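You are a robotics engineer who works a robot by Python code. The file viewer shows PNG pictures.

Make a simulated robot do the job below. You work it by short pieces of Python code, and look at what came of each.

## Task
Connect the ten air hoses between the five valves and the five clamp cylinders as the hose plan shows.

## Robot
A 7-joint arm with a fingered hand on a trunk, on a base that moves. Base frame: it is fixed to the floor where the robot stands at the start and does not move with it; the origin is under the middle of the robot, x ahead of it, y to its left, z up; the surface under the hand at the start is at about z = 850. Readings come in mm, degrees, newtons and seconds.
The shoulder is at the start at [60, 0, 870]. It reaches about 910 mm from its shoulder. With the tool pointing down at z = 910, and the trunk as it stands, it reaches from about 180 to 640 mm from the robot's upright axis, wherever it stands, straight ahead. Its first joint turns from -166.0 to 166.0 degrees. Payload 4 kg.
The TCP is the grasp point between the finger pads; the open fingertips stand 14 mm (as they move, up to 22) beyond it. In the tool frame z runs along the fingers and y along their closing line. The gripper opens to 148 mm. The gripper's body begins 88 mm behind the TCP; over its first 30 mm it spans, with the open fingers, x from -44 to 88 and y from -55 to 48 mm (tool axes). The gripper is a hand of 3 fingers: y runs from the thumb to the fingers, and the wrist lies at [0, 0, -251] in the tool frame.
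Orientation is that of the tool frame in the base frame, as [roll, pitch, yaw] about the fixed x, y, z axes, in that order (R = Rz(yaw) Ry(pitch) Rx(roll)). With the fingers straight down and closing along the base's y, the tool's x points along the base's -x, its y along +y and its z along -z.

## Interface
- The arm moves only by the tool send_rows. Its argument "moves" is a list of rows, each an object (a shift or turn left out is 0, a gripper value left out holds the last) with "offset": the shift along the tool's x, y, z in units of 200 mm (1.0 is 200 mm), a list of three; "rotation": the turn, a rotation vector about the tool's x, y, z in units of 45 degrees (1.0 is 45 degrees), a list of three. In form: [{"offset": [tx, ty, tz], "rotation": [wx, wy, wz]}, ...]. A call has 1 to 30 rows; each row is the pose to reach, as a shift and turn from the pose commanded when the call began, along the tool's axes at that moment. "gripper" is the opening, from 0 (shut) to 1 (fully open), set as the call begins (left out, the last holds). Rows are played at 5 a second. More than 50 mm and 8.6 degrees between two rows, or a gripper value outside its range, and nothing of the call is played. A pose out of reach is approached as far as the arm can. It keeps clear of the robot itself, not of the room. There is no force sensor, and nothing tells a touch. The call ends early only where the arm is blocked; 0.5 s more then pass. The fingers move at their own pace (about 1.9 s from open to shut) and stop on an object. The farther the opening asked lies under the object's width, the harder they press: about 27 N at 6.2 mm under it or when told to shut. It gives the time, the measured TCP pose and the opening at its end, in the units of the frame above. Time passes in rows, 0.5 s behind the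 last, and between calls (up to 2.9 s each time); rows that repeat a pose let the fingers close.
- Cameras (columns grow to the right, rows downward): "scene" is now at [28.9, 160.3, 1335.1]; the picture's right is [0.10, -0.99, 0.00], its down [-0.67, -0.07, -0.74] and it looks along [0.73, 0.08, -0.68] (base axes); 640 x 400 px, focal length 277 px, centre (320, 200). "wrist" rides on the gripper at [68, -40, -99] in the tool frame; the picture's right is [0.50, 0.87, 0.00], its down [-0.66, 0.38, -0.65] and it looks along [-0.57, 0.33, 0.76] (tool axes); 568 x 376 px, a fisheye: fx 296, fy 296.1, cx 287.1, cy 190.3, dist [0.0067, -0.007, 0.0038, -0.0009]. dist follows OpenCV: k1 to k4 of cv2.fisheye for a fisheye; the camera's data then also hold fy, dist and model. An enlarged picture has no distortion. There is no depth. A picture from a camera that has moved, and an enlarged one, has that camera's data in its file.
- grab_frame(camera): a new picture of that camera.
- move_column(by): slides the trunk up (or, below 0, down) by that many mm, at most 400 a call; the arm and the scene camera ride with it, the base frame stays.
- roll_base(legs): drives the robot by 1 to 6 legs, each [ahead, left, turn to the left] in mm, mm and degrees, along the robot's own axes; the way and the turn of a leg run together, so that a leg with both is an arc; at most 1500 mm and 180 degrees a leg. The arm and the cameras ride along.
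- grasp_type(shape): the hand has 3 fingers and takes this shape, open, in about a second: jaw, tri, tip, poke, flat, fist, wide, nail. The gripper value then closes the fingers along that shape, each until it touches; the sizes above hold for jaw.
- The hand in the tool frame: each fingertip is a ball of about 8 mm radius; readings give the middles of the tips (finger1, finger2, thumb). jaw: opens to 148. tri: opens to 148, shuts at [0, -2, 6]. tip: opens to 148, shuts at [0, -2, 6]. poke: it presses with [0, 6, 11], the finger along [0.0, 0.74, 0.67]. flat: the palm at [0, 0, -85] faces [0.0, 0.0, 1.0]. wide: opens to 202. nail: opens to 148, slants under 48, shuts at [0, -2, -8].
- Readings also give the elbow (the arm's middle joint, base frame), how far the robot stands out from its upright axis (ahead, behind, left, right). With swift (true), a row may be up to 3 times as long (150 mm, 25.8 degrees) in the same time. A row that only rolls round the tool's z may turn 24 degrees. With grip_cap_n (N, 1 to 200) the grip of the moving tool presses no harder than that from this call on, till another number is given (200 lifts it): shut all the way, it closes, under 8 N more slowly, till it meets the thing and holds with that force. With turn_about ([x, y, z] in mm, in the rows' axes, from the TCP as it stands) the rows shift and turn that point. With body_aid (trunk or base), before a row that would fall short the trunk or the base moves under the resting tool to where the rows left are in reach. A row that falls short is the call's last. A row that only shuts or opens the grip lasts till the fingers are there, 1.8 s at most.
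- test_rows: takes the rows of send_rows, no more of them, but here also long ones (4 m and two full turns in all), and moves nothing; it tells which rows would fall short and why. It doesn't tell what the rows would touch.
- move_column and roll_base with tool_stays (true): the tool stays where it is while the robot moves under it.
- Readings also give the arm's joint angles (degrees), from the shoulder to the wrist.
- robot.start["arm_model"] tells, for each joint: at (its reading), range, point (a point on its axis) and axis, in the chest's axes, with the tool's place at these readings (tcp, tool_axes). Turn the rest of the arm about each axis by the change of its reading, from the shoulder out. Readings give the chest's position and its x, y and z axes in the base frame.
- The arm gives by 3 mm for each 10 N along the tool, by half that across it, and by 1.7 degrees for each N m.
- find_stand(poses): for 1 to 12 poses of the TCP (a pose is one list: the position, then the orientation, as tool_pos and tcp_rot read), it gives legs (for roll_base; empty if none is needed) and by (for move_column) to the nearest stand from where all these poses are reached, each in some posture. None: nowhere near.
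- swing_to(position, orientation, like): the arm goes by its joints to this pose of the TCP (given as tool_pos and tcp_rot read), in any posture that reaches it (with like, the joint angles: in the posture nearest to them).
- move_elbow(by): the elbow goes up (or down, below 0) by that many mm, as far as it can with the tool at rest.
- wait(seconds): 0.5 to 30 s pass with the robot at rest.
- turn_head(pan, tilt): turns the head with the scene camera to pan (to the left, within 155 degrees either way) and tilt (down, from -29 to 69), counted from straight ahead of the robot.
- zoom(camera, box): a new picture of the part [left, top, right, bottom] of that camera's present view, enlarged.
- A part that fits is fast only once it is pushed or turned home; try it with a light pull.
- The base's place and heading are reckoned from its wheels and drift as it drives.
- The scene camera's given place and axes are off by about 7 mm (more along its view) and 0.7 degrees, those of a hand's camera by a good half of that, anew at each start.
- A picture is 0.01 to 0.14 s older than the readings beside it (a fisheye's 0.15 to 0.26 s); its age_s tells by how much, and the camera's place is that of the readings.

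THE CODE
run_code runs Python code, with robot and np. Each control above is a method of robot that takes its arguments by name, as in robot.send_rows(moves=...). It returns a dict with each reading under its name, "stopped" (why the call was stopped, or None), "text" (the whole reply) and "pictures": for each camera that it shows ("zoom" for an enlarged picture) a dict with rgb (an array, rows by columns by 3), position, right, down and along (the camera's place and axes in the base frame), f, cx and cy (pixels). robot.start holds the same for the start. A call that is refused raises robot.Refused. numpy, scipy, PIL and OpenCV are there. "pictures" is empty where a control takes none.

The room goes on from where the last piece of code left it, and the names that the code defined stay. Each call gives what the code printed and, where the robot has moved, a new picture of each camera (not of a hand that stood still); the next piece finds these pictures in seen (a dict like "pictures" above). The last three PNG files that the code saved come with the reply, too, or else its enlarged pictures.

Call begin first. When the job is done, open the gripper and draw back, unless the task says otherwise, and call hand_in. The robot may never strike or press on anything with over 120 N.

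Request:
begin()

```text
The code runs in /workdir/runs/start0.
t: 0.0
tool_pos: [391.5, 61.8, 1114.2]
tcp_rot: [-180.0, 0.0, 180.0]
finger_gap: 147.9
shape: jaw
fingertips: [[71.4, 41.0, 6.2], [-71.1, 40.5, 5.7], [0.0, -81.6, 5.6]]
joint angles: [-19.7, 3.1, -9.9, 63.6, 0.6, 113.3, -80.0]
elbow: [114.9, 11.7, 1204.0]
trunk travel left (down, up): [-305.0, 285.0]
robot x, y, heading: [-2.1, 0.7, 0.0]
stands out: [474.0, 285.0, 335.0, 261.0]
chest position: [0.1, -1.1, 871.3]
chest axes: [[1.0, 0.0, 0.0], [0.0, 1.0, -0.0001], [0.0, 0.0001, 1.0]]
head pan, tilt: [6.0, 42.5]
at 0 s; pictures: scene, wrist
```

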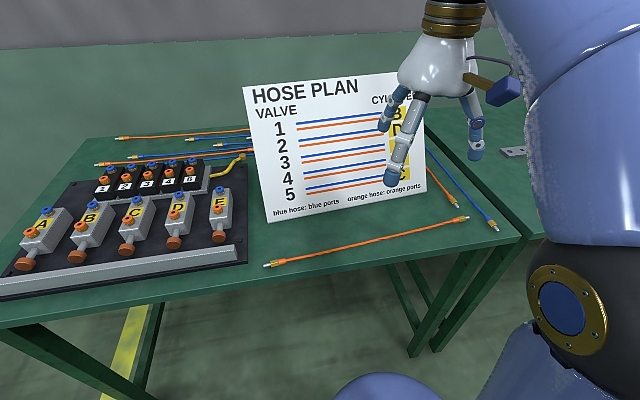

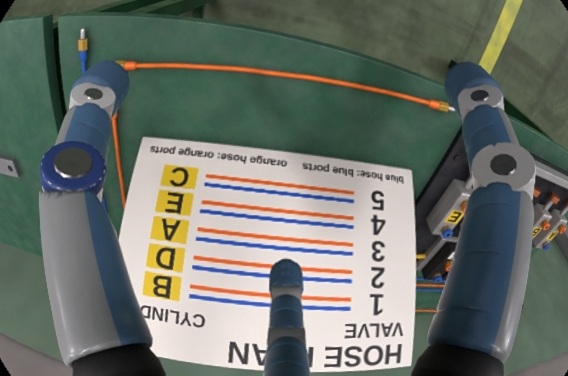

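```python
print(robot.start.keys())
print(robot.start['text'] if 'text' in robot.start else '')
print(robot.start['arm_model'])
for k,v in robot.start['pictures'].items():
    print(k,{a:b for a,b in v.items() if a!='rgb'})
r=robot.zoom(camera='wrist',box=[100,120,440,376])
r=robot.zoom(camera='scene',box=[0,130,270,300])
r=robot.zoom(camera='scene',box=[70,110,290,220])
```

```text
dict_keys(['stopped', 'text', 't', 'tool_pos', 'tcp_rot', 'finger_gap', 'shape', 'fingertips', 'joint angles', 'elbow', 'trunk travel left (down, up)', 'robot x, y, heading', 'stands out', 'chest position', 'chest axes', 'head pan, tilt', 'pictures', 'arm_model'])
t: 0.0
tool_pos: [391.5, 61.8, 1114.2]
tcp_rot: [-180.0, 0.0, 180.0]
finger_gap: 147.9
shape: jaw
fingertips: [[71.4, 41.0, 6.2], [-71.1, 40.5, 5.7], [0.0, -81.6, 5.6]]
joint angles: [-19.7, 3.1, -9.9, 63.6, 0.6, 113.3, -80.0]
elbow: [114.9, 11.7, 1204.0]
trunk travel left (down, up): [-305.0, 285.0]
robot x, y, heading: [-2.1, 0.7, 0.0]
stands out: [474.0, 285.0, 335.0, 261.0]
chest position: [0.1, -1.1, 871.3]
chest axes: [[1.0, 0.0, 0.0], [0.0, 1.0, -0.0001], [0.0, 0.0001, 1.0]]
head pan, tilt: [6.0, 42.5]
{'at': [-19.75, 3.09, -9.95, 63.62, 0.57, 113.33, -79.97], 'range': [[-164.0, 164.0], [-84.0, 118.0], [-147.0, 147.0], [2.0, 147.0], [-164.0, 164.0], [-115.0, 115.0], [-172.0, 172.0]], 'point': [[60.0, -0.1, -161.7], [60.0, -0.1, 0.2], [65.1, 1.8, 101.0], [113.0, 12.2, 334.4], [192.2, 26.6, 408.9], [391.1, 61.8, 496.0], [391.1, 61.8, 426.0]], 'axis': [[0.0, 0.0001, -1.0], [-0.3379, 0.9412, 0.0001], [0.0507, 0.0181, 0.9985], [-0.1704, 0.9853, -0.0092], [0.9041, 0.1601, 0.3961], [-0.1743, 0.9847, -0.0001], [0.0002, 0.0, -1.0]], 'slides': [False, False, False, False, False, False, False], 'tcp': [391.1, 61.8, 245.3], 'tool_axes':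 [[-1.0, 0.0, -0.0002], [0.0, 1.0, 0.0], [0.0002, 0.0, -1.0]]}
scene {'position': array([  28.9,  160.3, 1335.1]), 'right': array([ 1.046e-01, -9.945e-01,  1.000e-04]), 'down': array([-0.6714, -0.0707, -0.7377]), 'along': array([ 0.7337,  0.0771, -0.6751]), 'f': 277.0, 'cx': 320.0, 'cy': 200.0, 'age_s': 0.023}
wrist {'position': array([ 324.4,   22.1, 1212.9]), 'right': array([-4.999e-01,  8.661e-01, -7.000e-04]), 'down': array([0.6545, 0.3784, 0.6545]), 'along': array([ 0.5671,  0.3267, -0.756 ]), 'f': 296.0, 'cx': 287.1, 'cy': 190.3, 'fy': 296.1, 'dist': array([ 0.0067, -0.007 ,  0.0038, -0.0009]), 'model': 'fisheye', 'age_s': 0.158}
at 0 s; pictures: 002_zoom.png, 003_zoom.png, 004_zoom.png
```

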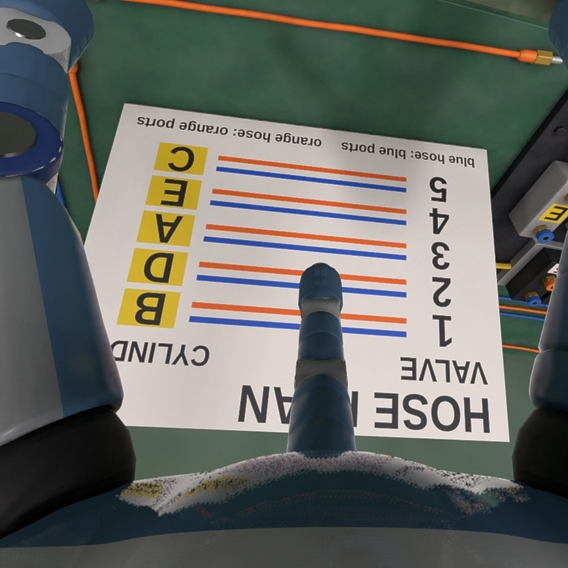

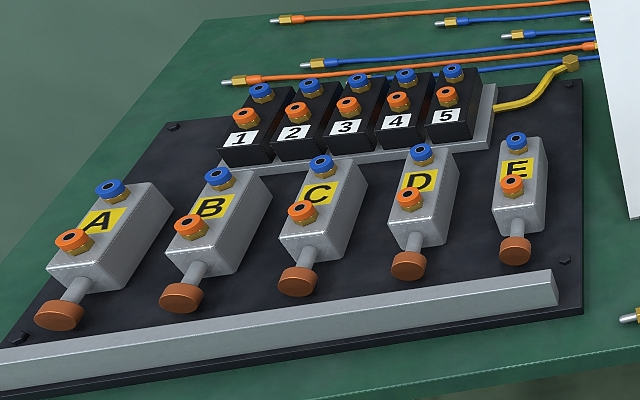

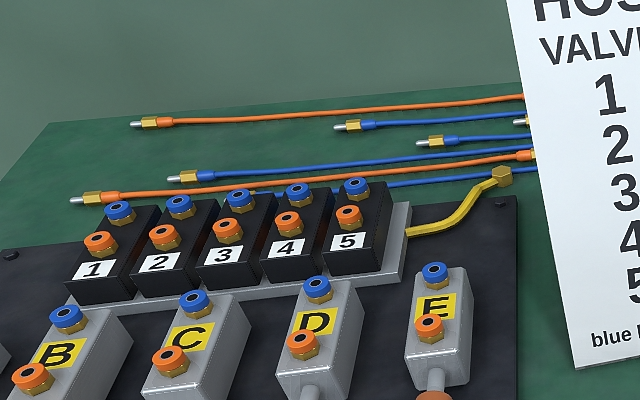

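```python
import cv2, json
from PIL import Image
from scipy.spatial.transform import Rotation as Rot
np.set_printoptions(precision=1,suppress=True,linewidth=160)
def ray(p,u,v):
    if p.get('model')=='fisheye':
        K=np.array([[p['f'],0,p['cx']],[0,p['fy'],p['cy']],[0,0,1.]])
        xd=(u-p['cx'])/p['f']; yd=(v-p['cy'])/p['fy']; td=np.hypot(xd,yd); k=p['dist']; t=td
        for i in range(10):
            t=td/(1+k[0]*t**2+k[1]*t**4+k[2]*t**6+k[3]*t**8)
        s=np.sin(t)/max(td,1e-9)
        d=xd*s*np.array(p['right'])+yd*s*np.array(p['down'])+np.cos(t)*np.array(p['along'])
    else:
        d=(u-p['cx'])/p['f']*np.array(p['right'])+(v-p['cy'])/p.get('fy',p['f'])*np.array(p['down'])+np.array(p['along'])
    return np.array(p['position'],float),d/np.linalg.norm(d)
def onz(p,u,v,z):
    o,d=ray(p,u,v); return o+d*(z-o[2])/d[2]
def proj(p,X):
    d=np.array(X,float)-p['position']; x,y,z=d@p['right'],d@p['down'],d@p['along']
    if p.get('model')=='fisheye':
        r=np.hypot(x,y); t=np.arctan2(r,z); k=p['dist']; td=t*(1+k[0]*t**2+k[1]*t**4+k[2]*t**6+k[3]*t**8)
        return np.array([p['cx']+p['f']*td*x/max(r,1e-9),p['cy']+p['fy']*td*y/max(r,1e-9)])
    return np.array([p['cx']+p['f']*x/z,p['cy']+p.get('fy',p['f'])*y/z])
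def tri(rays):
    A=np.zeros((3,3));b=np.zeros(3)
    for o,d in rays:
        M=np.eye(3)-np.outer(d,d);A+=M;b+=M@o
    X=np.linalg.solve(A,b)
    return X,[round(float(np.linalg.norm(np.cross(X-o,d))),2) for o,d in rays]
S0=robot.start['pictures']['scene']; W0=robot.start['pictures']['wrist']
for n,(u,v) in dict(tfl=(0,322),tfr=(520,236),tbl=(88,138),tb=(240,129),boardFR=(247,263),boardBR=(246,165),boardBL=(71,181),cardL=(267,223),cardR=(426,192),h1a=(264,266),h1b=(468,217),b2=(498,230),o2=(458,207),o3=(115,139),o4=(94,164),b1=(128,158)).items():
    print(n,onz(S0,u,v,850))
print(tri([ray(S0,264,266),ray(W0,455,110)]))
print(tri([ray(S0,498,230),ray(W0,83,29)]))
print(tri([ray(S0,243,86),ray(W0,413,370)]))
print(tri([ray(S0,267,223),ray(W0,413,170)]))
print(tri([ray(S0,426,192),ray(W0,142,137)]))
r=robot.turn_head(pan=-35,tilt=45); Image.fromarray(r['pictures']['scene']['rgb']).save('a.png')
r=robot.turn_head(pan=50,tilt=45); Image.fromarray(r['pictures']['scene']['rgb']).save('b.png')
r=robot.turn_head(pan=30,tilt=68)
```

```text
tfl [182.7 739.8 850. ]
tfr [ 483.2 -248.8  850. ]
tbl [ 786.3 1040.8  850. ]
tb [902.8 542.  850. ]
boardFR [347.4 346.3 850. ]
boardBR [688.  453.5 850. ]
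boardBL [561.5 918.3 850. ]
cardL [462.3 332.6 850. ]
cardR [617.4 -63.4 850. ]
h1a [343.9 309.3 850. ]
h1b [ 532.9 -148.5  850. ]
b2 [ 496.8 -205.7  850. ]
o2 [ 566.6 -133.5  850. ]
o3 [789.7 944.3 850. ]
o4 [644.9 912.  850. ]
b1 [686.  829.5 850. ]
(array([337.2, 306.1, 860.5]), [0.11, 0.11])
(array([ 475.4, -189.2,  872.2]), [0.19, 0.19])
(array([ 591.4,  379.7, 1122.5]), [0.45, 0.45])
(array([454.7, 329.2, 857.2]), [1.07, 1.07])
(array([614. , -64.1, 851.8]), [1.96, 1.96])
Traceback (most recent call last):
  File "code2", line 39, in <module>
    r=robot.turn_head(pan=-35,tilt=45); Image.fromarray(r['pictures']['scene']['rgb']).save('a.png')
                                                        ~~~~~~~~~~~~~^^^^^^^^^
KeyError: 'scene'
at 1 s; pictures: scene, wrist
```

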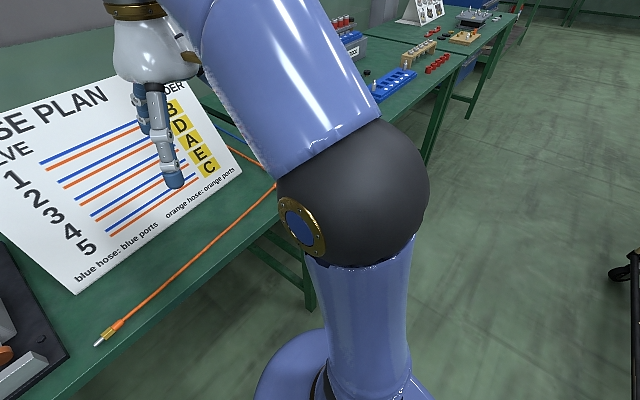

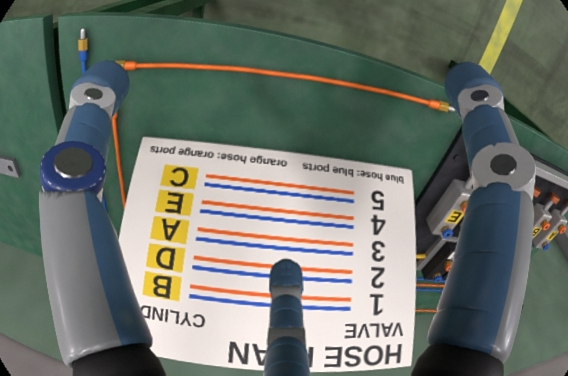

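```python
r=robot.move_column(by=280); print(r['text'])
def look(pan,tilt):
    robot.turn_head(pan=pan,tilt=tilt); return robot.grab_frame(camera='scene')['pictures']['scene']
def save(p,n): Image.fromarray(p['rgb'] if isinstance(p,dict) else p).save(n)
A1=look(20,45); save(A1,'a.png')
A2=look(70,55); save(A2,'b.png')
A3=look(35,45)
```

```text
t: 5.3
tool_pos: [390.6, 62.0, 1394.4]
tcp_rot: [-180.0, 0.0, 180.0]
finger_gap: 147.9
shape: jaw
fingertips: [[71.4, 41.0, 6.2], [-71.1, 40.5, 5.7], [0.0, -81.6, 5.6]]
joint angles: [-17.9, 3.1, -8.0, 63.7, 0.4, 113.3, -79.9]
elbow: [111.4, 12.2, 1483.4]
trunk travel left (down, up): [-585.0, 5.0]
robot x, y, heading: [-2.1, 0.7, 0.0]
stands out: [474.0, 285.0, 318.0, 261.0]
chest position: [-0.7, 0.2, 1149.2]
chest axes: [[1.0, 0.0, 0.0001], [0.0, 1.0, 0.0], [-0.0001, 0.0, 1.0]]
head pan, tilt: [-34.9, 45.0]
at 10 s; pictures: scene, wrist, a.png, b.png
```

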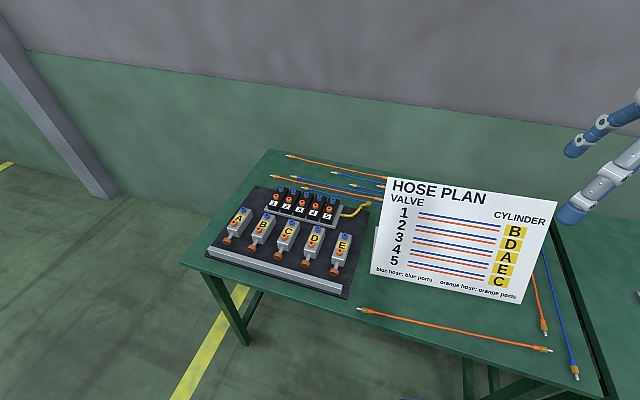

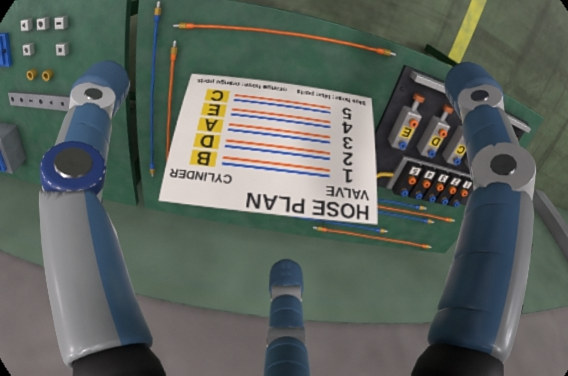

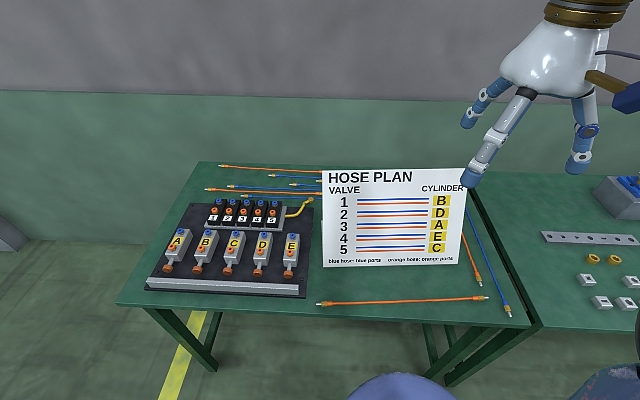

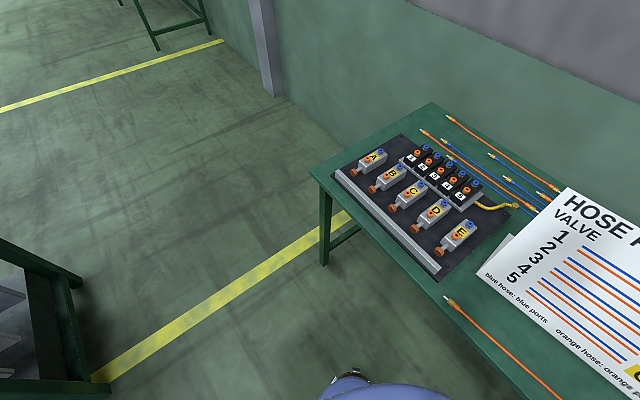

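```python
A3=look(25,45)
z1=robot.zoom(camera='scene',box=[200,140,380,250])['pictures']['zoom']
z2=robot.zoom(camera='scene',box=[150,190,350,315])['pictures']['zoom']
z3=robot.zoom(camera='wrist',box=[120,0,440,280])['pictures']['zoom']
print({a:b for a,b in z1.items() if a!='rgb'})
for n,(u,v) in dict(tfl=(116,303),tfr=(528,325),tbl=(198,162),tbr=(475,170),).items():
    X=onz(A1,u,v,850);print(n,X, X@[.957,.29,0], X@[-.29,.957,0])
```

```text
{'position': array([  19.1,  187.8, 1610.8]), 'right': array([ 0.4, -0.9,  0. ]), 'down': array([-0.6, -0.3, -0.7]), 'along': array([ 0.6,  0.3, -0.7]), 'f': 984.8, 'cx': 426.7, 'cy': 217.8, 'age_s': 0.022}
tfl [151.5 842.8 850. ] 389.358235814199 762.6578664911747
tfr [ 483.  -243.5  850. ] 391.6456511561911 -373.14217871626823
tbl [ 776.  1040.5  850. ] 1044.3834156830824 770.721762321082
tbr [1142.  -129.5  850. ] 1055.3410934603637 -455.0660117723771
at 11 s; pictures: scene, wrist, 017_zoom.png, 018_zoom.png, 019_zoom.png
```

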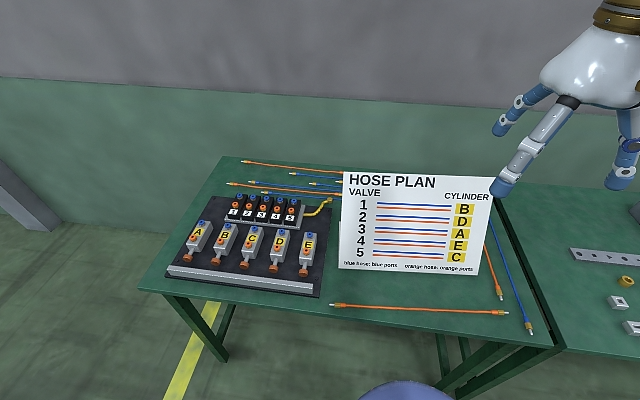

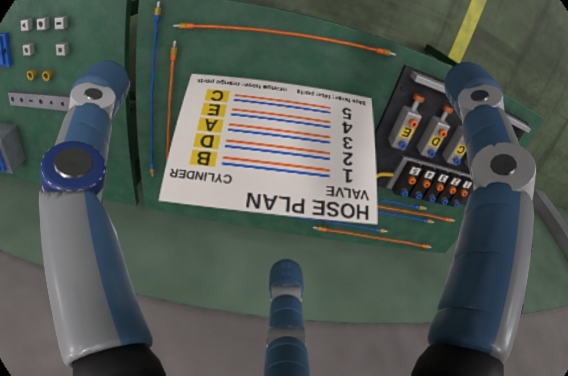

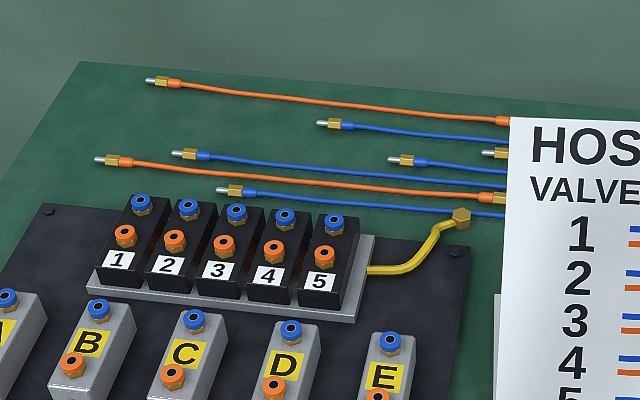

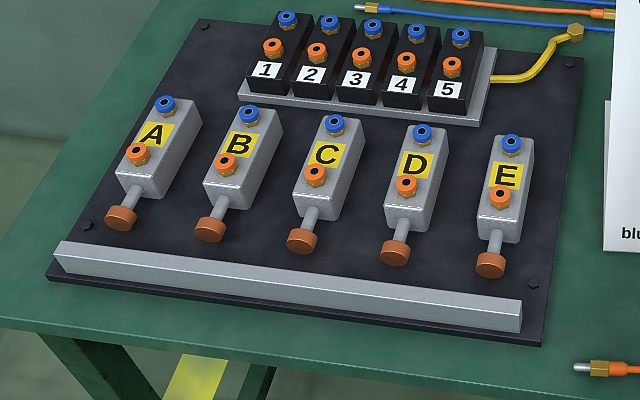

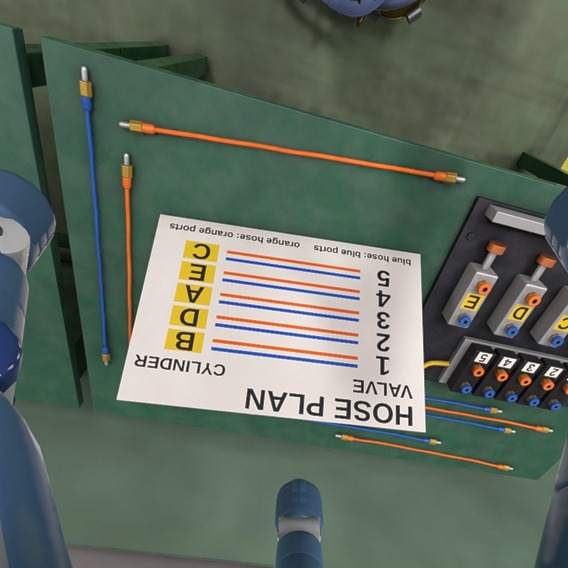

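```python
import time
B1=look(-20,69); save(B1,'a.png')
B2=look(120,60); save(B2,'b.png')
B3=look(-130,60); save(B3,'c.png')
```

```text
at 19 s; pictures: scene, wrist, a.png, b.png, c.png
```

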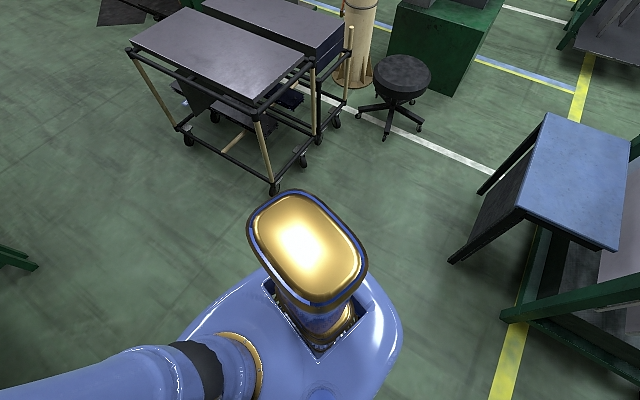

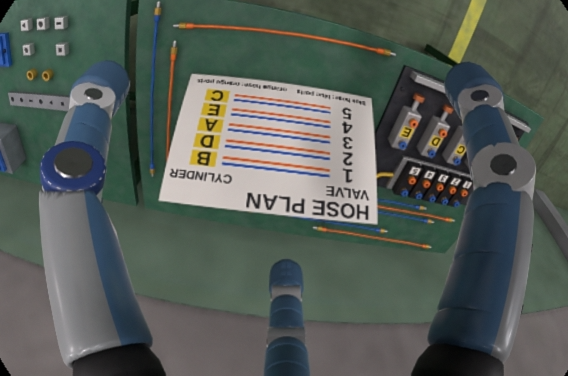

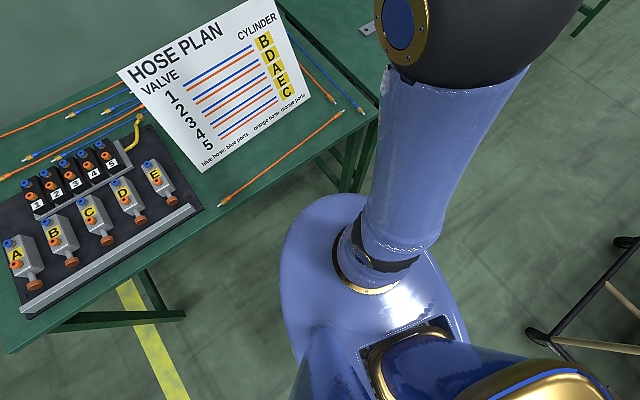

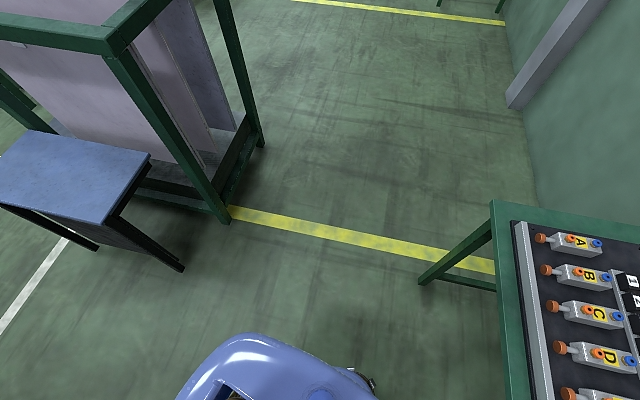

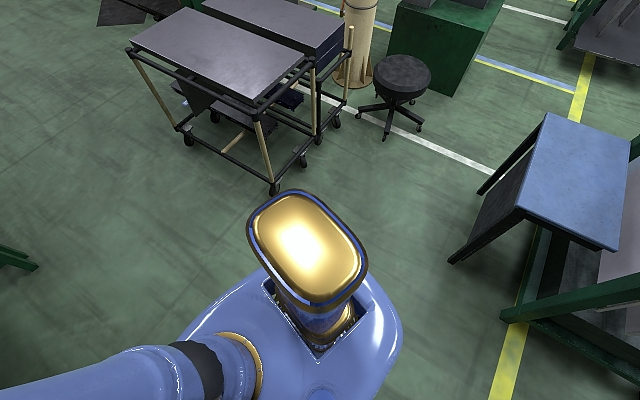

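```python
o,d=ray(B1,368,272); 
for z in (800,850,900,950): print(z,onz(B1,368,272,z),onz(B1,330,194,z),onz(B1,281,270,z))
robot.turn_head(pan=-10,tilt=25)
def hold(g=None,n=1,**k):
    a=dict(moves=[{}]*n,**k)
    if g is not None: a['gripper']=g
    return robot.send_rows(**a)
ims=[]
for sh in ['jaw','tri','tip','nail']:
    robot.grasp_type(shape=sh)
    for g in [0.5,0.3,0.2,0.1,0.0]:
        r=robot.send_rows(moves=[{'offset':[0,0,0]}]*3,gripper=g)
        print(sh,g,r['finger_gap'],r['fingertips'],r['t'])
        if g==0.1:
            ims.append(np.hstack([r['pictures']['wrist']['rgb'],robot.zoom(camera='scene',box=[220,140,500,400])['pictures']['zoom']['rgb'][:376]]))
print([i.shape for i in ims])
save(np.vstack(ims[:2]),'a.png');save(np.vstack(ims[2:]),'b.png')
```

```text
800 [ 36.4 -24.2 800. ] [288.7  -8.2 800. ] [123.1 198.6 800. ]
850 [ 33.8 -14.3 850. ] [269.9   0.7 850. ] [114.9 194.2 850. ]
900 [ 31.1  -4.3 900. ] [251.1   9.6 900. ] [106.7 189.9 900. ]
950 [ 28.5   5.6 950. ] [232.3  18.5 950. ] [ 98.6 185.6 950. ]
jaw 0.5 73.7 [[38.4, 21.6, 5.4], [-38.5, 22.1, 4.8], [-0.3, -44.7, 5.9]] 24.6
jaw 0.3 43.9 [[26.3, 15.0, 6.9], [-25.3, 15.4, 5.6], [0.4, -29.9, 5.3]] 26.2
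jaw 0.2 30.3 [[19.4, 11.3, 5.9], [-20.0, 10.7, 5.9], [0.1, -23.0, 5.9]] 27.7
jaw 0.1 15.2 [[12.9, 6.7, 6.3], [-12.7, 8.1, 4.7], [-0.4, -14.7, 5.8]] 29.3
Traceback (most recent call last):
  File "code6", line 16, in <module>
    ims.append(np.hstack([r['pictures']['wrist']['rgb'],robot.zoom(camera='scene',box=[220,140,500,400])['pictures']['zoom']['rgb'][:376]]))
                          ~~~~~~~~~~~~~^^^^^^^^^
KeyError: 'wrist'
at 29 s; pictures: scene, wrist
```

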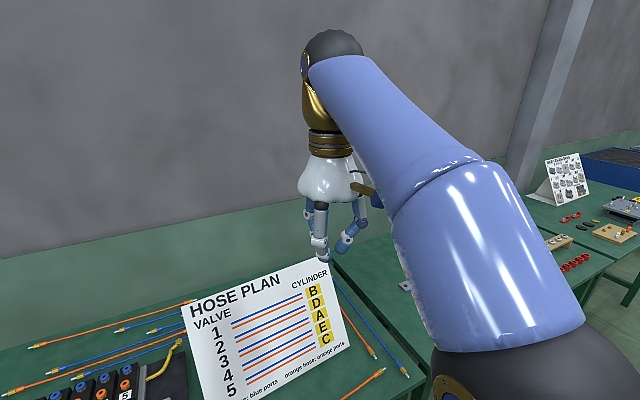

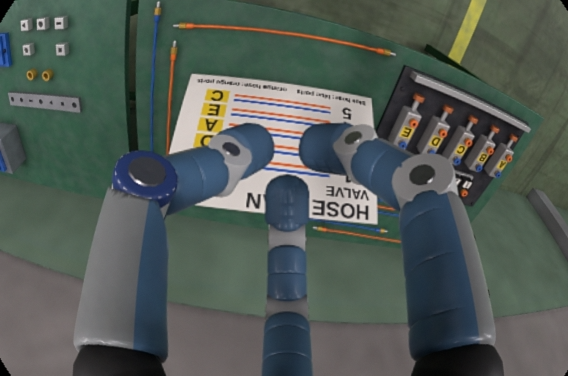

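```python
def gf(c): return robot.grab_frame(camera=c)['pictures'][c]
def zm(c,box): return robot.zoom(camera=c,box=[int(round(b)) for b in box])['pictures']['zoom']
ims=[]
for sh in ['jaw','tri','tip','nail']:
    robot.grasp_type(shape=sh)
    for g in [0.4,0.3,0.2,0.1,0.0]:
        r=robot.send_rows(moves=[{'offset':[0,0,0]}]*3,gripper=g)
        print(sh,g,r['finger_gap'],r['fingertips'],r['t'])
        if g==0.1:
            ims.append(np.hstack([gf('wrist')['rgb'],cv2.resize(zm('scene',[260,150,400,290])['rgb'],(376,376))]))
print([i.shape for i in ims])
save(np.vstack(ims[:2]),'a.png');save(np.vstack(ims[2:]),'b.png')
```

```text
jaw 0.4 58.1 [[31.8, 17.8, 6.0], [-32.3, 18.1, 6.5], [0.1, -37.0, 6.3]] 33.0
jaw 0.3 43.0 [[24.8, 14.8, 5.5], [-25.9, 13.9, 5.9], [0.3, -30.8, 6.2]] 34.4
jaw 0.2 28.0 [[16.8, 10.1, 4.8], [-17.1, 10.5, 4.6], [0.3, -21.2, 5.8]] 35.6
jaw 0.1 15.7 [[12.8, 7.2, 6.4], [-12.7, 6.5, 5.4], [0.8, -16.3, 6.1]] 37.0
jaw 0.0 0.2 [[4.9, 2.7, 6.2], [-5.1, 2.4, 5.7], [0.2, -5.6, 4.9]] 38.3
tri 0.4 58.2 [[30.8, 18.8, 5.3], [-31.3, 17.7, 5.1], [-0.4, -37.6, 5.4]] 41.8
tri 0.3 43.7 [[26.3, 14.8, 5.7], [-26.3, 15.0, 5.8], [0.1, -29.6, 6.3]] 43.2
tri 0.2 29.1 [[19.0, 9.8, 5.6], [-20.1, 10.8, 6.0], [-0.3, -22.2, 6.0]] 44.4
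tri 0.1 13.9 [[12.7, 6.6, 5.8], [-13.3, 8.1, 6.3], [-0.2, -14.9, 5.7]] 45.6
tri 0.0 0.3 [[5.2, 2.7, 5.4], [-4.8, 4.2, 6.1], [-0.6, -4.7, 6.3]] 46.9
tip 0.4 58.3 [[32.1, 19.1, 5.9], [-31.8, 18.8, 5.9], [0.0, -38.7, 5.6]] 50.4
tip 0.3 43.4 [[25.6, 15.3, 5.7], [-26.4, 15.0, 5.5], [-0.1, -29.6, 6.9]] 51.8
tip 0.2 29.9 [[19.4, 10.8, 4.7], [-18.1, 11.1, 5.4], [0.1, -22.7, 4.6]] 53.0
tip 0.1 15.4 [[13.0, 7.6, 4.7], [-12.9, 8.1, 5.7], [-0.8, -14.6, 6.3]] 54.7
tip 0.0 0.0 [[5.1, 3.7, 5.4], [-4.8, 4.7, 4.6], [-0.2, -5.4, 4.5]] 56.2
nail 0.4 58.4 [[31.9, 18.2, -1.8], [-33.5, 18.4, -1.1], [0.2, -36.6, -1.7]] 60.3
nail 0.3 42.3 [[25.2, 14.1, -7.4], [-24.7, 14.0, -9.8], [-0.3, -31.0, -7.7]] 61.7
nail 0.2 27.8 [[19.9, 11.9, -7.9], [-19.3, 10.6, -8.3], [-0.4, -22.3, -8.1]] 63.3
nail 0.1 14.9 [[13.2, 7.3, -7.7], [-13.3, 7.4, -8.7], [-0.4, -15.4, -8.1]] 64.8
nail 0.0 0.0 [[4.9, 4.2, -7.4], [-4.2, 3.7, -8.0], [-0.1, -4.9, -9.3]] 66.1
[(376, 944, 3), (376, 944, 3), (376, 944, 3), (376, 944, 3)]
at 66 s; pictures: scene, wrist, a.png, b.png
```

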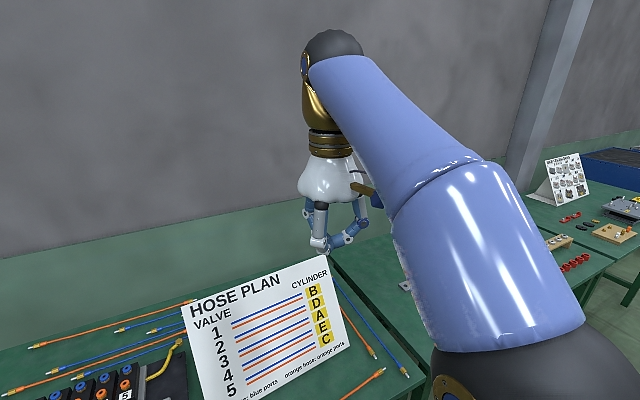

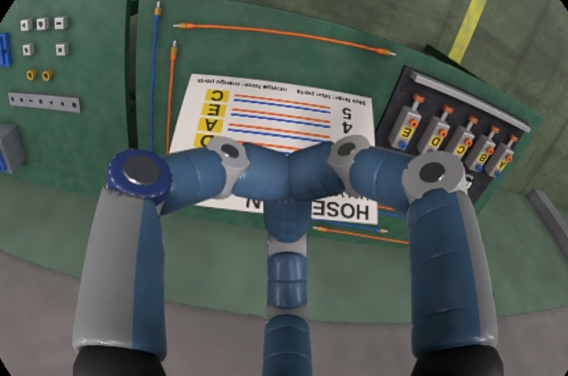

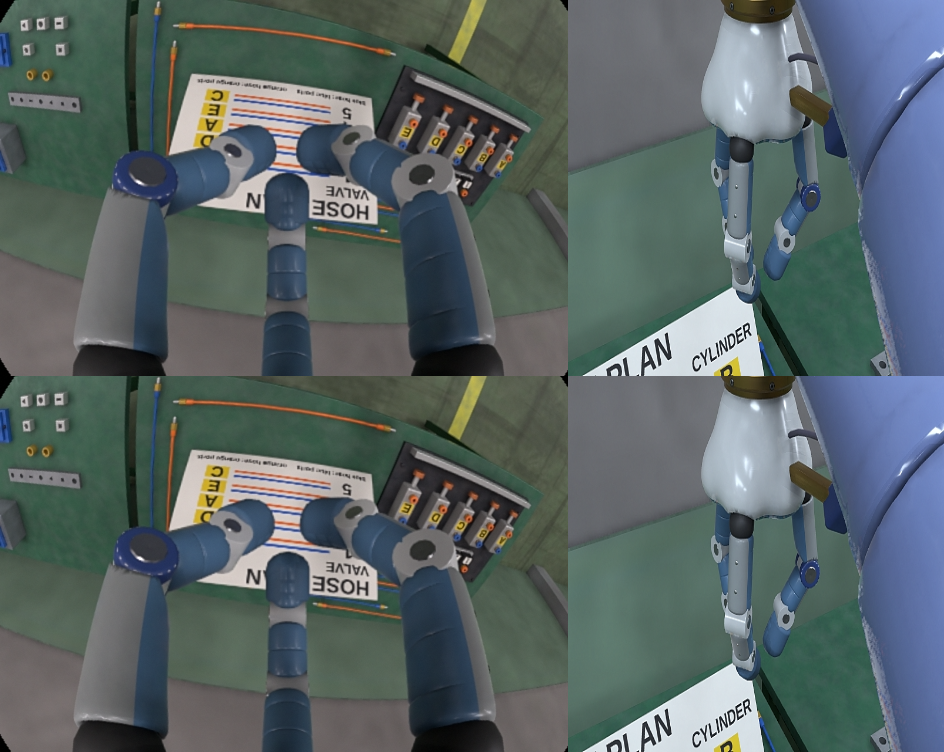

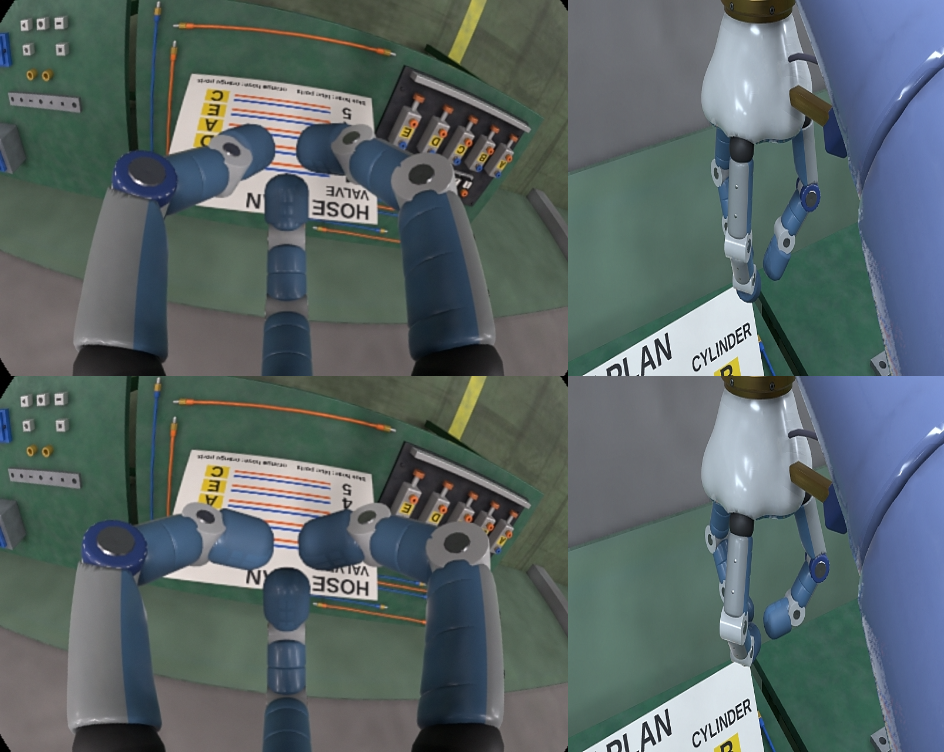

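```python
lib=r'''
import numpy as np, cv2, time
from PIL import Image
from scipy.spatial.transform import Rotation as Rot, Slerp
from scipy.optimize import least_squares
def unit(v): v=np.array(v,float); return v/np.linalg.norm(v)
def Rof(r): return Rot.from_euler('xyz',r['tcp_rot'],degrees=True).as_matrix()
def rpy(R): return Rot.from_matrix(R).as_euler('xyz',degrees=True)
def rv(ax,deg): return Rot.from_rotvec(unit(ax)*np.radians(deg)).as_matrix()
def ang(R1,R2): return np.degrees(np.linalg.norm(Rot.from_matrix(R1.T@R2).as_rotvec()))
ST={}
def upd(r,reset=False):
    ST['r']=r; ST['p']=np.array(r['tool_pos'],float); ST['R']=Rof(r); ST['q']=np.array(r['joint angles'],float)
    if reset or 'cp' not in ST: ST['cp']=ST['p'].copy(); ST['cR']=ST['R'].copy()
    return r
def brief():
    r=ST['r']; print('t',r['t'],'pos',ST['p'],'err',ST['p']-ST['cp'],'aerr %.1f'%ang(ST['R'],ST['cR']),'gap',r['finger_gap'],'q',ST['q'],'base',r['robot x, y, heading'],'chest',r['chest position'][2],'stop',r['stopped'])
def interp(way,step,astep):
    p,R=ST['cp'],ST['cR']; out=[]
    for (p2,R2) in way:
        p2=p if p2 is None else np.array(p2,float); R2=R if R2 is None else R2
        n=max(1,int(np.ceil(max(np.linalg.norm(p2-p)/step,ang(R,R2)/astep)-1e-6)))
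        w=Rot.from_matrix(R.T@R2).as_rotvec()
        for i in range(1,n+1): out.append((p+(p2-p)*i/n,R@Rot.from_rotvec(w*i/n).as_matrix()))
        p,R=p2,R2
    return out
def rows_of(ps):
    p,R=ST['cp'],ST['cR']
    return [dict(offset=[float(x) for x in R.T@(a-p)/200],rotation=[float(x) for x in Rot.from_matrix(R.T@B).as_rotvec()/np.radians(45)]) for a,B in ps]
def play(ps,settle=1,**k):
    ps=list(ps)+[ps[-1]]*settle
    while ps:
        n=min(30,len(ps))
        while n>1 and max(ang(ST['cR'],B) for a,B in ps[:n])>170: n-=1
        ch,ps=ps[:n],ps[n:]
        r=robot.send_rows(moves=rows_of(ch),**k)
        ST['cp'],ST['cR']=ch[-1][0].copy(),ch[-1][1].copy()
        upd(r)
        if r['stopped']:
            print('STOPPED',r['stopped'],'want',ST['cp'],'at',ST['p']); upd(r,True); raise RuntimeError('stopped')
    return r
def path(way,step=30,astep=7,**k): return play(interp(way,step,astep),**k)
def goto(p=None,R=None,**k): return path([(p,R)],**k)
def rel(d,**k): return goto(ST['cp']+np.array(d,float),None,**k)
def grip(g,n=3,**k): return play([(ST['cp'],ST['cR'])]*n,settle=0,gripper=float(g),**k)
def test(way):
    return robot.test_rows(moves=rows_of([(np.array(a,float),B) for a,B in way]))['text']
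AM=robot.start['arm_model']; Q0=np.array(AM['at']); AX=[unit(a) for a in AM['axis']]; PT=np.array(AM['point'],float); QR=np.array(AM['range'])
T0R=np.array(AM['tool_axes'],float).T; T0p=np.array(AM['tcp'],float)
def fk(q,allp=False):
    R=np.eye(3);t=np.zeros(3);pts=[]
    for i in range(7):
        pts.append(R@PT[i]+t)
        Ri=Rot.from_rotvec(AX[i]*np.radians(q[i]-Q0[i])).as_matrix()
        t=R@(PT[i]-Ri@PT[i])+t; R=R@Ri
    if allp: return R@T0p+t,R@T0R,pts
    return R@T0p+t,R@T0R
def chest():
    r=ST['r']; return np.array(r['chest position'],float),np.array(r['chest axes'],float).T
def ik(p,R,q0,ch=None,w=0.02):
    c,C=ch if ch is not None else chest()
    pl=C.T@(np.array(p)-c);Rl=C.T@R
    def f(q):
        a,B=fk(q); return np.r_[a-pl,200*Rot.from_matrix(B.T@Rl).as_rotvec(),w*(q-q0)]
    s=least_squares(f,np.clip(q0,QR[:,0]+2.1,QR[:,1]-2.1),bounds=(QR[:,0]+2,QR[:,1]-2),max_nfev=60)
    return s.x,np.linalg.norm(s.fun[:6])
def roll(legs,**k):
    r=robot.roll_base(legs=[[float(x) for x in l] for l in legs],**k); upd(r,True); brief(); return r
def column(by,**k):
    r=robot.move_column(by=float(by),**k); upd(r,True); return r
def swing(p,R,like=None):
    k={} if like is None else dict(like=[float(x) for x in like])
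    r=robot.swing_to(position=[float(x) for x in p],orientation=[float(x) for x in rpy(R)],**k); upd(r,True); return r
def shape(s):
    return upd(robot.grasp_type(shape=s))
def zat(cam,X,half,p=None):
    if p is None: p=gf(cam)
    u,v=proj(p,X); H,W=p['rgb'].shape[:2]
    hw=half; hh=half*(400/640 if cam=='scene' else 1)
    u=np.clip(u,hw,W-hw); v=np.clip(v,hh,H-hh)
    return zm(cam,[u-hw,v-hh,u+hw,v+hh])
'''
open('lib1.py','w').write(lib); exec(lib)
shape('jaw'); upd(ST['r'],True); brief()
c,C=chest(); a,B=fk(ST['q']); print(c+C@a, rpy(C@B))
N=np.array([.957,.29,0]); T=np.array([-.29,.957,0]); Z=np.array([0,0,1.])
tgt=90*N+400*T; print(tgt)
roll([[0,0,16.9],[0,400,0],[90,0,0]])
A=look(0,50)
```

```text
t 67.0 pos [ 391.6   61.9 1395.3] err [0. 0. 0.] aerr 0.0 gap 143.7 q [-18.    3.2  -8.   63.4   0.5 113.5 -79.9] base [-2.1, 0.7, 0.0] chest 1149.0 stop None
[ 390.5   62.6 1394.6] [ 180.    -0.1 -179.9]
[-29.9 408.9   0. ]
t 72.4 pos [ 333.2  589.6 1394.4] err [0. 0. 0.] aerr 0.0 gap 147.5 q [-18.    3.2  -8.   63.4   0.5 113.5 -79.9] base [-28.4, 419.8, 16.3] chest 1148.3 stop None
at 74 s; pictures: scene, wrist
```

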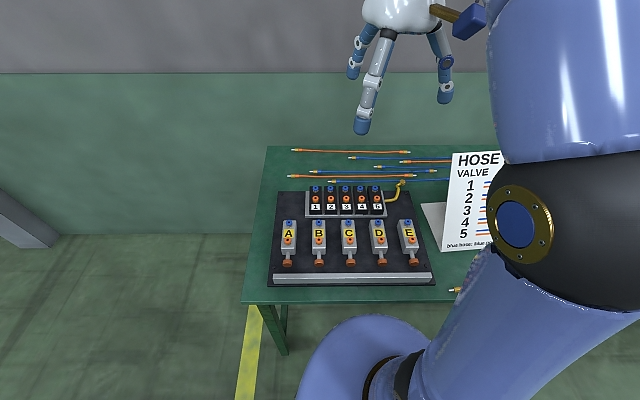

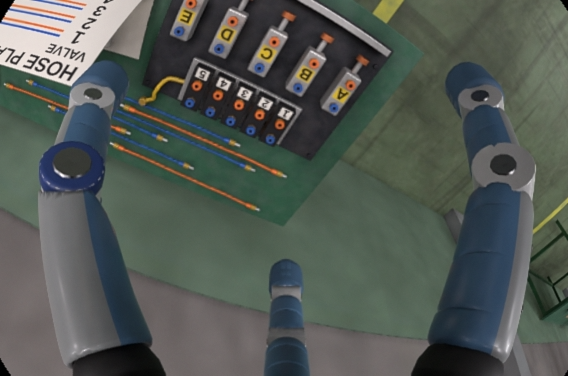

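```python
lib2=r'''
def Wp(n,t,z): return n*N+t*T+z*Z
def Tb(X): X=np.array(X,float); return np.stack([X@N,X@T,X@Z],-1)
def dirn(az,el=0):
    a,e=np.radians([az,el]); return np.cos(e)*(np.cos(a)*N+np.sin(a)*T)+np.sin(e)*Z
Bt=np.array([np.sqrt(3)/2,-.5,0]); At=np.array([.5,np.sqrt(3)/2,0]); Zt=np.array([0,0,1.])
def Rzb(z,b):
    z=unit(z); b=unit(np.array(b)-z*(z@b)); a=np.cross(z,b)
    return np.stack([b,a,z],1)@np.stack([Bt,At,Zt],1).T
'''
open('lib2.py','w').write(lib2); exec(lib2)
N=unit(N);T=unit(T)
R=Rzb(-Z,-N); print(np.linalg.det(R), ang(R,ST['cR']))
print(test([(Wp(500,470,1050),R)]))
goto(Wp(500,470,1050),R); brief()
w=gf('wrist'); s=gf('scene')
zs=zm('scene',[255,170,445,290]); zw=zm('wrist',[130,20,440,300])
```

```text
1.0 29.441601232261732
every row is in reach
fingertips at the last pose, as now bent (base frame): [[282.0, 650.0, 1045.0], [420.0, 618.0, 1045.0], [323.0, 514.0, 1045.0]]
t 76.5 pos [ 338.8  593.8 1051.2] err [-3.4 -1.   1.2] aerr 0.2 gap 147.5 q [-16.8   6.2  -6.4 123.5   0.9  50.1 -50.7] base [-28.7, 419.7, 16.3] chest 1148.0 stop None
at 77 s; pictures: scene, wrist, 077_zoom.png, 078_zoom.png
```

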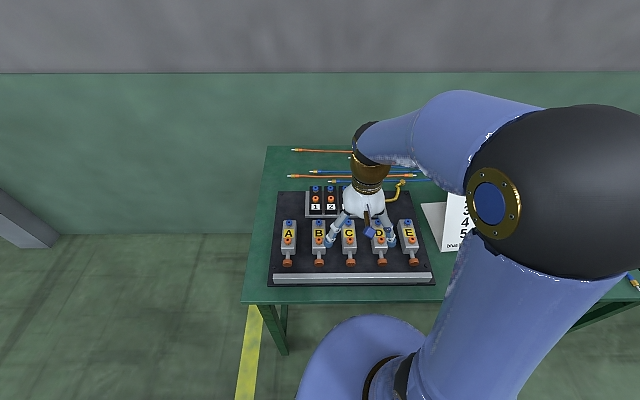

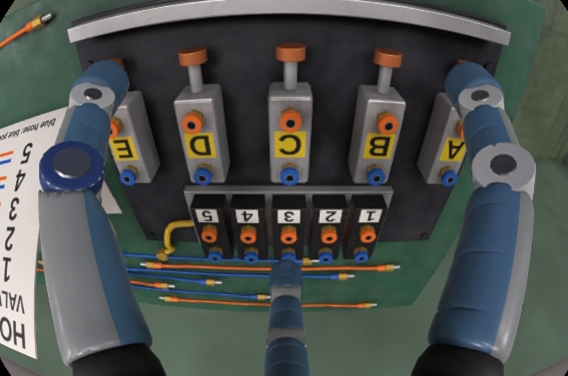

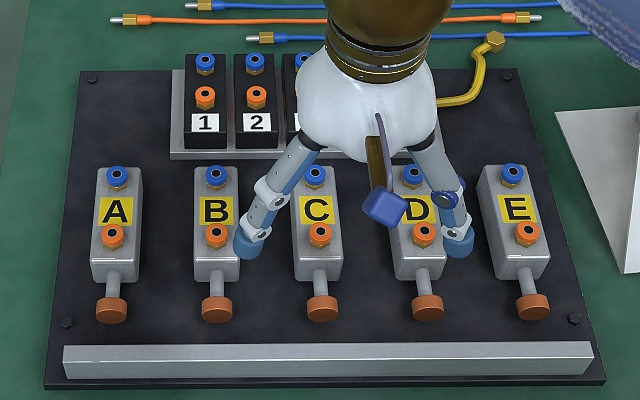

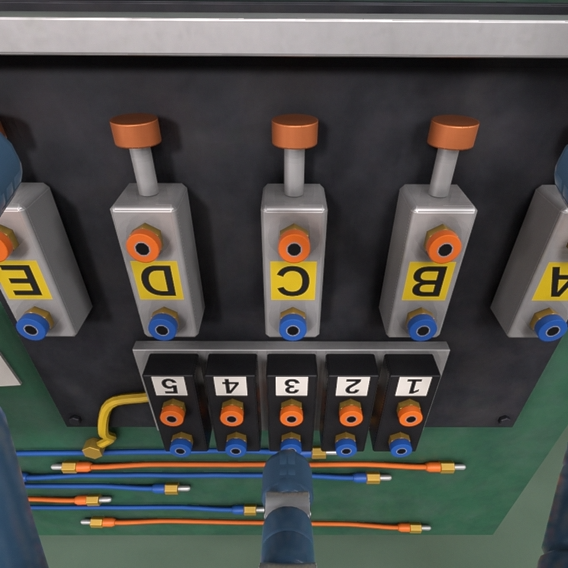

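```python
for n,a,b in [('Co',(320,231),(294,249)),('Bo',(216,232),(444,249)),('Do',(424,230),(143,248)),('Bb',(216,172),(425,330)),('Ab',(116,173),(552,331)),('Eb',(513,170),(30,330)),('1o',(205,94),(412,419)),('2o',(256,94),(352,419)),('1b',(205,59),(401,452)),('2b',(255,59),(346,451))]:
    X,e=tri([ray(zs,*a),ray(zw,*b)]); print(n,Tb(X),e)
upd(robot.wait(seconds=1)); brief()
goto(Wp(450,470,960),R,settle=2); brief()
upd(robot.wait(seconds=1)); brief()
w=gf('wrist')
z1=zat('wrist',Wp(535,465,915),47,w)
z2=zat('wrist',Wp(690,465,925),47,w)
```

```text
Co [532.4 472.2 937.6] [0.9, 0.9]
Bo [540.6 559.7 923.2] [1.17, 1.17]
Do [541.2 382.3 921.8] [2.2, 2.2]
Bb [600.7 560.  925.5] [2.21, 2.21]
Ab [605.4 650.3 919.6] [1.39, 1.39]
Eb [608.5 288.  914.8] [2.09, 2.09]
1o [698.3 570.6 920.2] [1.35, 1.35]
2o [699.8 521.1 918.5] [1.12, 1.12]
1b [747.2 570.5 917.7] [0.84, 0.84]
2b [748.6 520.5 915.7] [1.14, 1.14]
t 77.5 pos [ 339.1  593.9 1051.4] err [-3.1 -0.9  1.4] aerr 0.2 gap 147.5 q [-16.8   6.1  -6.4 123.5   0.9  50.2 -50.7] base [-28.7, 419.7, 16.3] chest 1148.0 stop None
t 79.1 pos [291.  576.5 961.6] err [-3.4 -3.8  1.6] aerr 0.3 gap 147.5 q [-16.9  11.1  -5.2 138.6   2.   30.1 -50.5] base [-28.7, 419.7, 16.3] chest 1148.0 stop None
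t 80.1 pos [291.  576.5 961.6] err [-3.4 -3.8  1.6] aerr 0.2 gap 147.5 q [-16.9  11.1  -5.2 138.6   2.   30.1 -50.5] base [-28.7, 419.7, 16.3] chest 1148.0 stop None
at 80 s; pictures: scene, wrist, 084_zoom.png, 085_zoom.png
```

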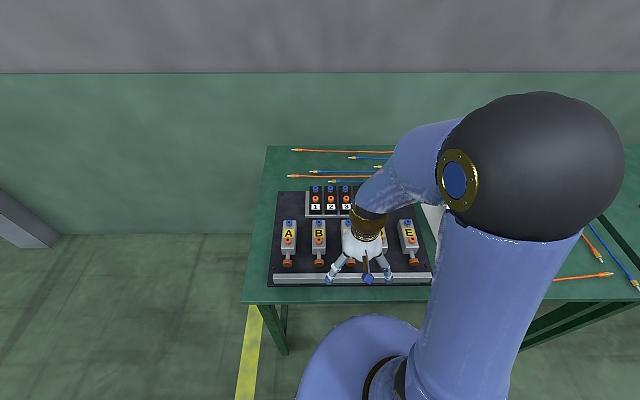

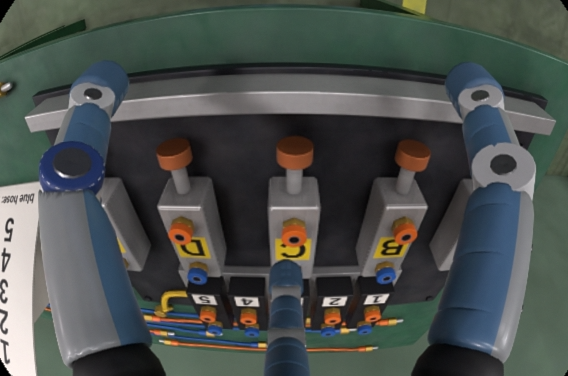

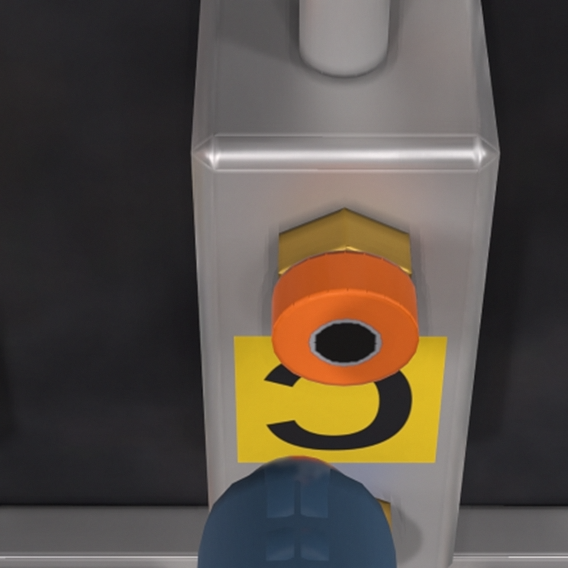

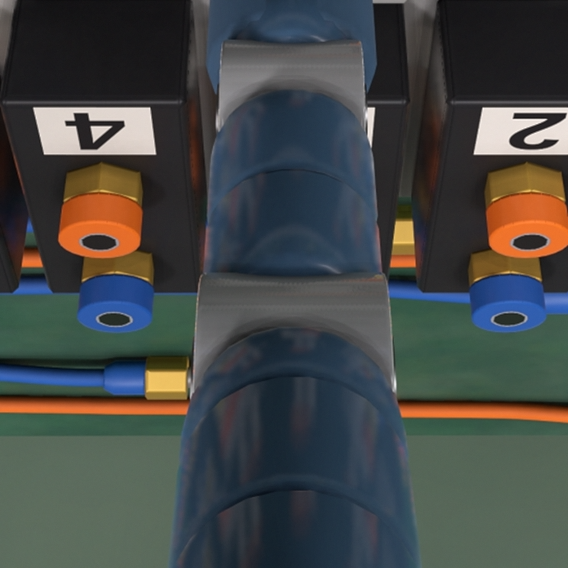

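```python
lib3=r'''
def hsv(rgb): return cv2.cvtColor(np.ascontiguousarray(rgb),cv2.COLOR_RGB2HSV)
def cmask(rgb,c):
    h=hsv(rgb); H,S,V=h[...,0].astype(int),h[...,1].astype(int),h[...,2].astype(int)
    if c=='o': return ((H<=15)|(H>=177))&(S>130)&(V>90)
    if c=='b': return (H>=104)&(H<=122)&(S>135)&(V>70)
    if c=='y': return (H>=17)&(H<=32)&(S>90)&(V>50)
def find_hole(p,X,c,rad=12):
    rgb=p['rgb'];H,W=rgb.shape[:2]
    d=np.array(X)-p['position']
    if d@p['along']<30: return None
    u,v=proj(p,X); s=p['f']/np.linalg.norm(d)
    if not(5*s<u<W-5*s and 5*s<v<H-5*s): return None
    m=int((rad+11)*s); x0,y0=max(0,int(u)-m),max(0,int(v)-m); sub=rgb[y0:int(v)+m,x0:int(u)+m]
    V=sub.max(2).astype(float); cm=cmask(sub,c)
    dark=((V<75)&(sub.max(2).astype(int)-sub.min(2)<40)).astype(np.uint8)
    n,lab,stt,cen=cv2.connectedComponentsWithStats(dark,connectivity=4)
    ce=abs(unit(d)[2]); A0=np.pi*16*s*s*ce; best=None
    for i in range(1,n):
        if not 0.5*A0<stt[i,4]<1.7*A0: continue
        cx,cy=cen[i]
        if np.hypot(cx+x0-u,cy+y0-v)>rad*s: continue
        Xc=onz(p,cx+x0,cy+y0,X[2]); ok=0
        for a in np.arange(0,6.28,0.3927):
            uu,vv=proj(p,Xc+7.3*np.array([np.cos(a),np.sin(a),0]))-[x0,y0]
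            if 0<=vv<sub.shape[0]-1 and 0<=uu<sub.shape[1]-1: ok+=cm[int(round(vv)),int(round(uu))]
        if ok>=14: best=(cx+x0,cy+y0)
    return best
def strip(p): return {k:v for k,v in p.items() if k!='rgb'}
'''
open('lib3.py','w').write(lib3); exec(lib3)
PORT={}
for i in range(5):
    PORT['%do'%(i+1)]=Wp(699,570-50*i,920); PORT['%db'%(i+1)]=Wp(748,570-50*i,920)
    PORT['ABCDE'[i]+'o']=Wp(542,650-90*i,920); PORT['ABCDE'[i]+'b']=Wp(603,650-90*i,920)
OBS=[]
def survey(cam='wrist',half=70):
    p=gf(cam); done=set(); out=[]
    H,W=p['rgb'].shape[:2]
    for k,X in PORT.items():
        if k in done: continue
        u,v=proj(p,X)
        if not(20<u<W-20 and 10<v<H-10) or (X-p['position'])@p['along']<30: continue
        z=zat(cam,X,half,p); done.add(k)
        for k2,X2 in PORT.items():
            if k2 in [o[0] for o in out]: continue
            h=find_hole(z,X2,k2[1])
            if h is not None: out.append((k2,h,strip(z),strip(p),ST['p'].copy(),ST['R'].copy(),cam)); done.add(k2)
    return out
t0=time.time()
views=[(Wp(520,470,1000),Rzb(-Z,-N)),(Wp(600,560,1000),Rzb(-Z,dirn(150))),(Wp(600,400,1000),Rzb(-Z,dirn(210))),(Wp(660,470,1000),Rzb(dirn(180,-75),-N))]
for p,R in views:
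    goto(p,R,settle=3); brief()
    o=survey(); OBS+=o; print([x[0] for x in o],time.time()-t0)
```

```text
t 81.3 pos [359.  601.7 999.2] err [-2.3  1.1 -0.8] aerr 0.0 gap 147.5 q [-15.   14.7  -5.3 122.9   2.   42.4 -52.2] base [-28.7, 419.7, 16.3] chest 1148.0 stop None
['1o', '1b', '2o', '2b', 'Bb', 'Bo', '4o', '4b', 'Co', 'Cb', 'Do', 'Db', '5o', '5b'] 15.275240898132324
t 83.0 pos [ 409.1  710.  1001.9] err [-2.7  0.1  1.9] aerr 0.3 gap 147.5 q [-27.9  28.8 -10.5 100.6   6.3  51.2 -15.9] base [-28.7, 419.7, 16.3] chest 1147.9 stop None
['1o', '1b', '2o', '2b', 'Bo', 'Bb', '3o', '4o', '4b', '5b', 'Co', 'Cb', 'Db', '5o'] 28.288541793823242
t 85.5 pos [457.8 555.9 999. ] err [-0.4 -0.9 -1. ] aerr 0.2 gap 147.5 q [  1.1  25.2   0.7 106.7  -0.3  47.9 -90.8] base [-28.7, 419.7, 16.3] chest 1147.9 stop None
['1o', '1b', '2o', '2b', 'Bb', '3o', '3b', '4o', 'Co', 'Cb', '4b', '5o', '5b', 'Do', 'Db'] 40.57566833496094
t 87.3 pos [ 494.5  640.3 1000.4] err [-0.8 -0.9  0.4] aerr 0.1 gap 147.5 q [ -9.   45.7  -3.8  71.7   4.3  77.6 -56.1] base [-28.7, 419.7, 16.3] chest 1147.9 stop None
['1o', '1b', '2o', 'Bb', '2b', '3o', '3b', 'Cb', '4o', '4b', '5o', '5b', 'Db'] 50.71409821510315
at 87 s; pictures: scene, wrist, 130_zoom.png, 131_zoom.png, 132_zoom.png
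```

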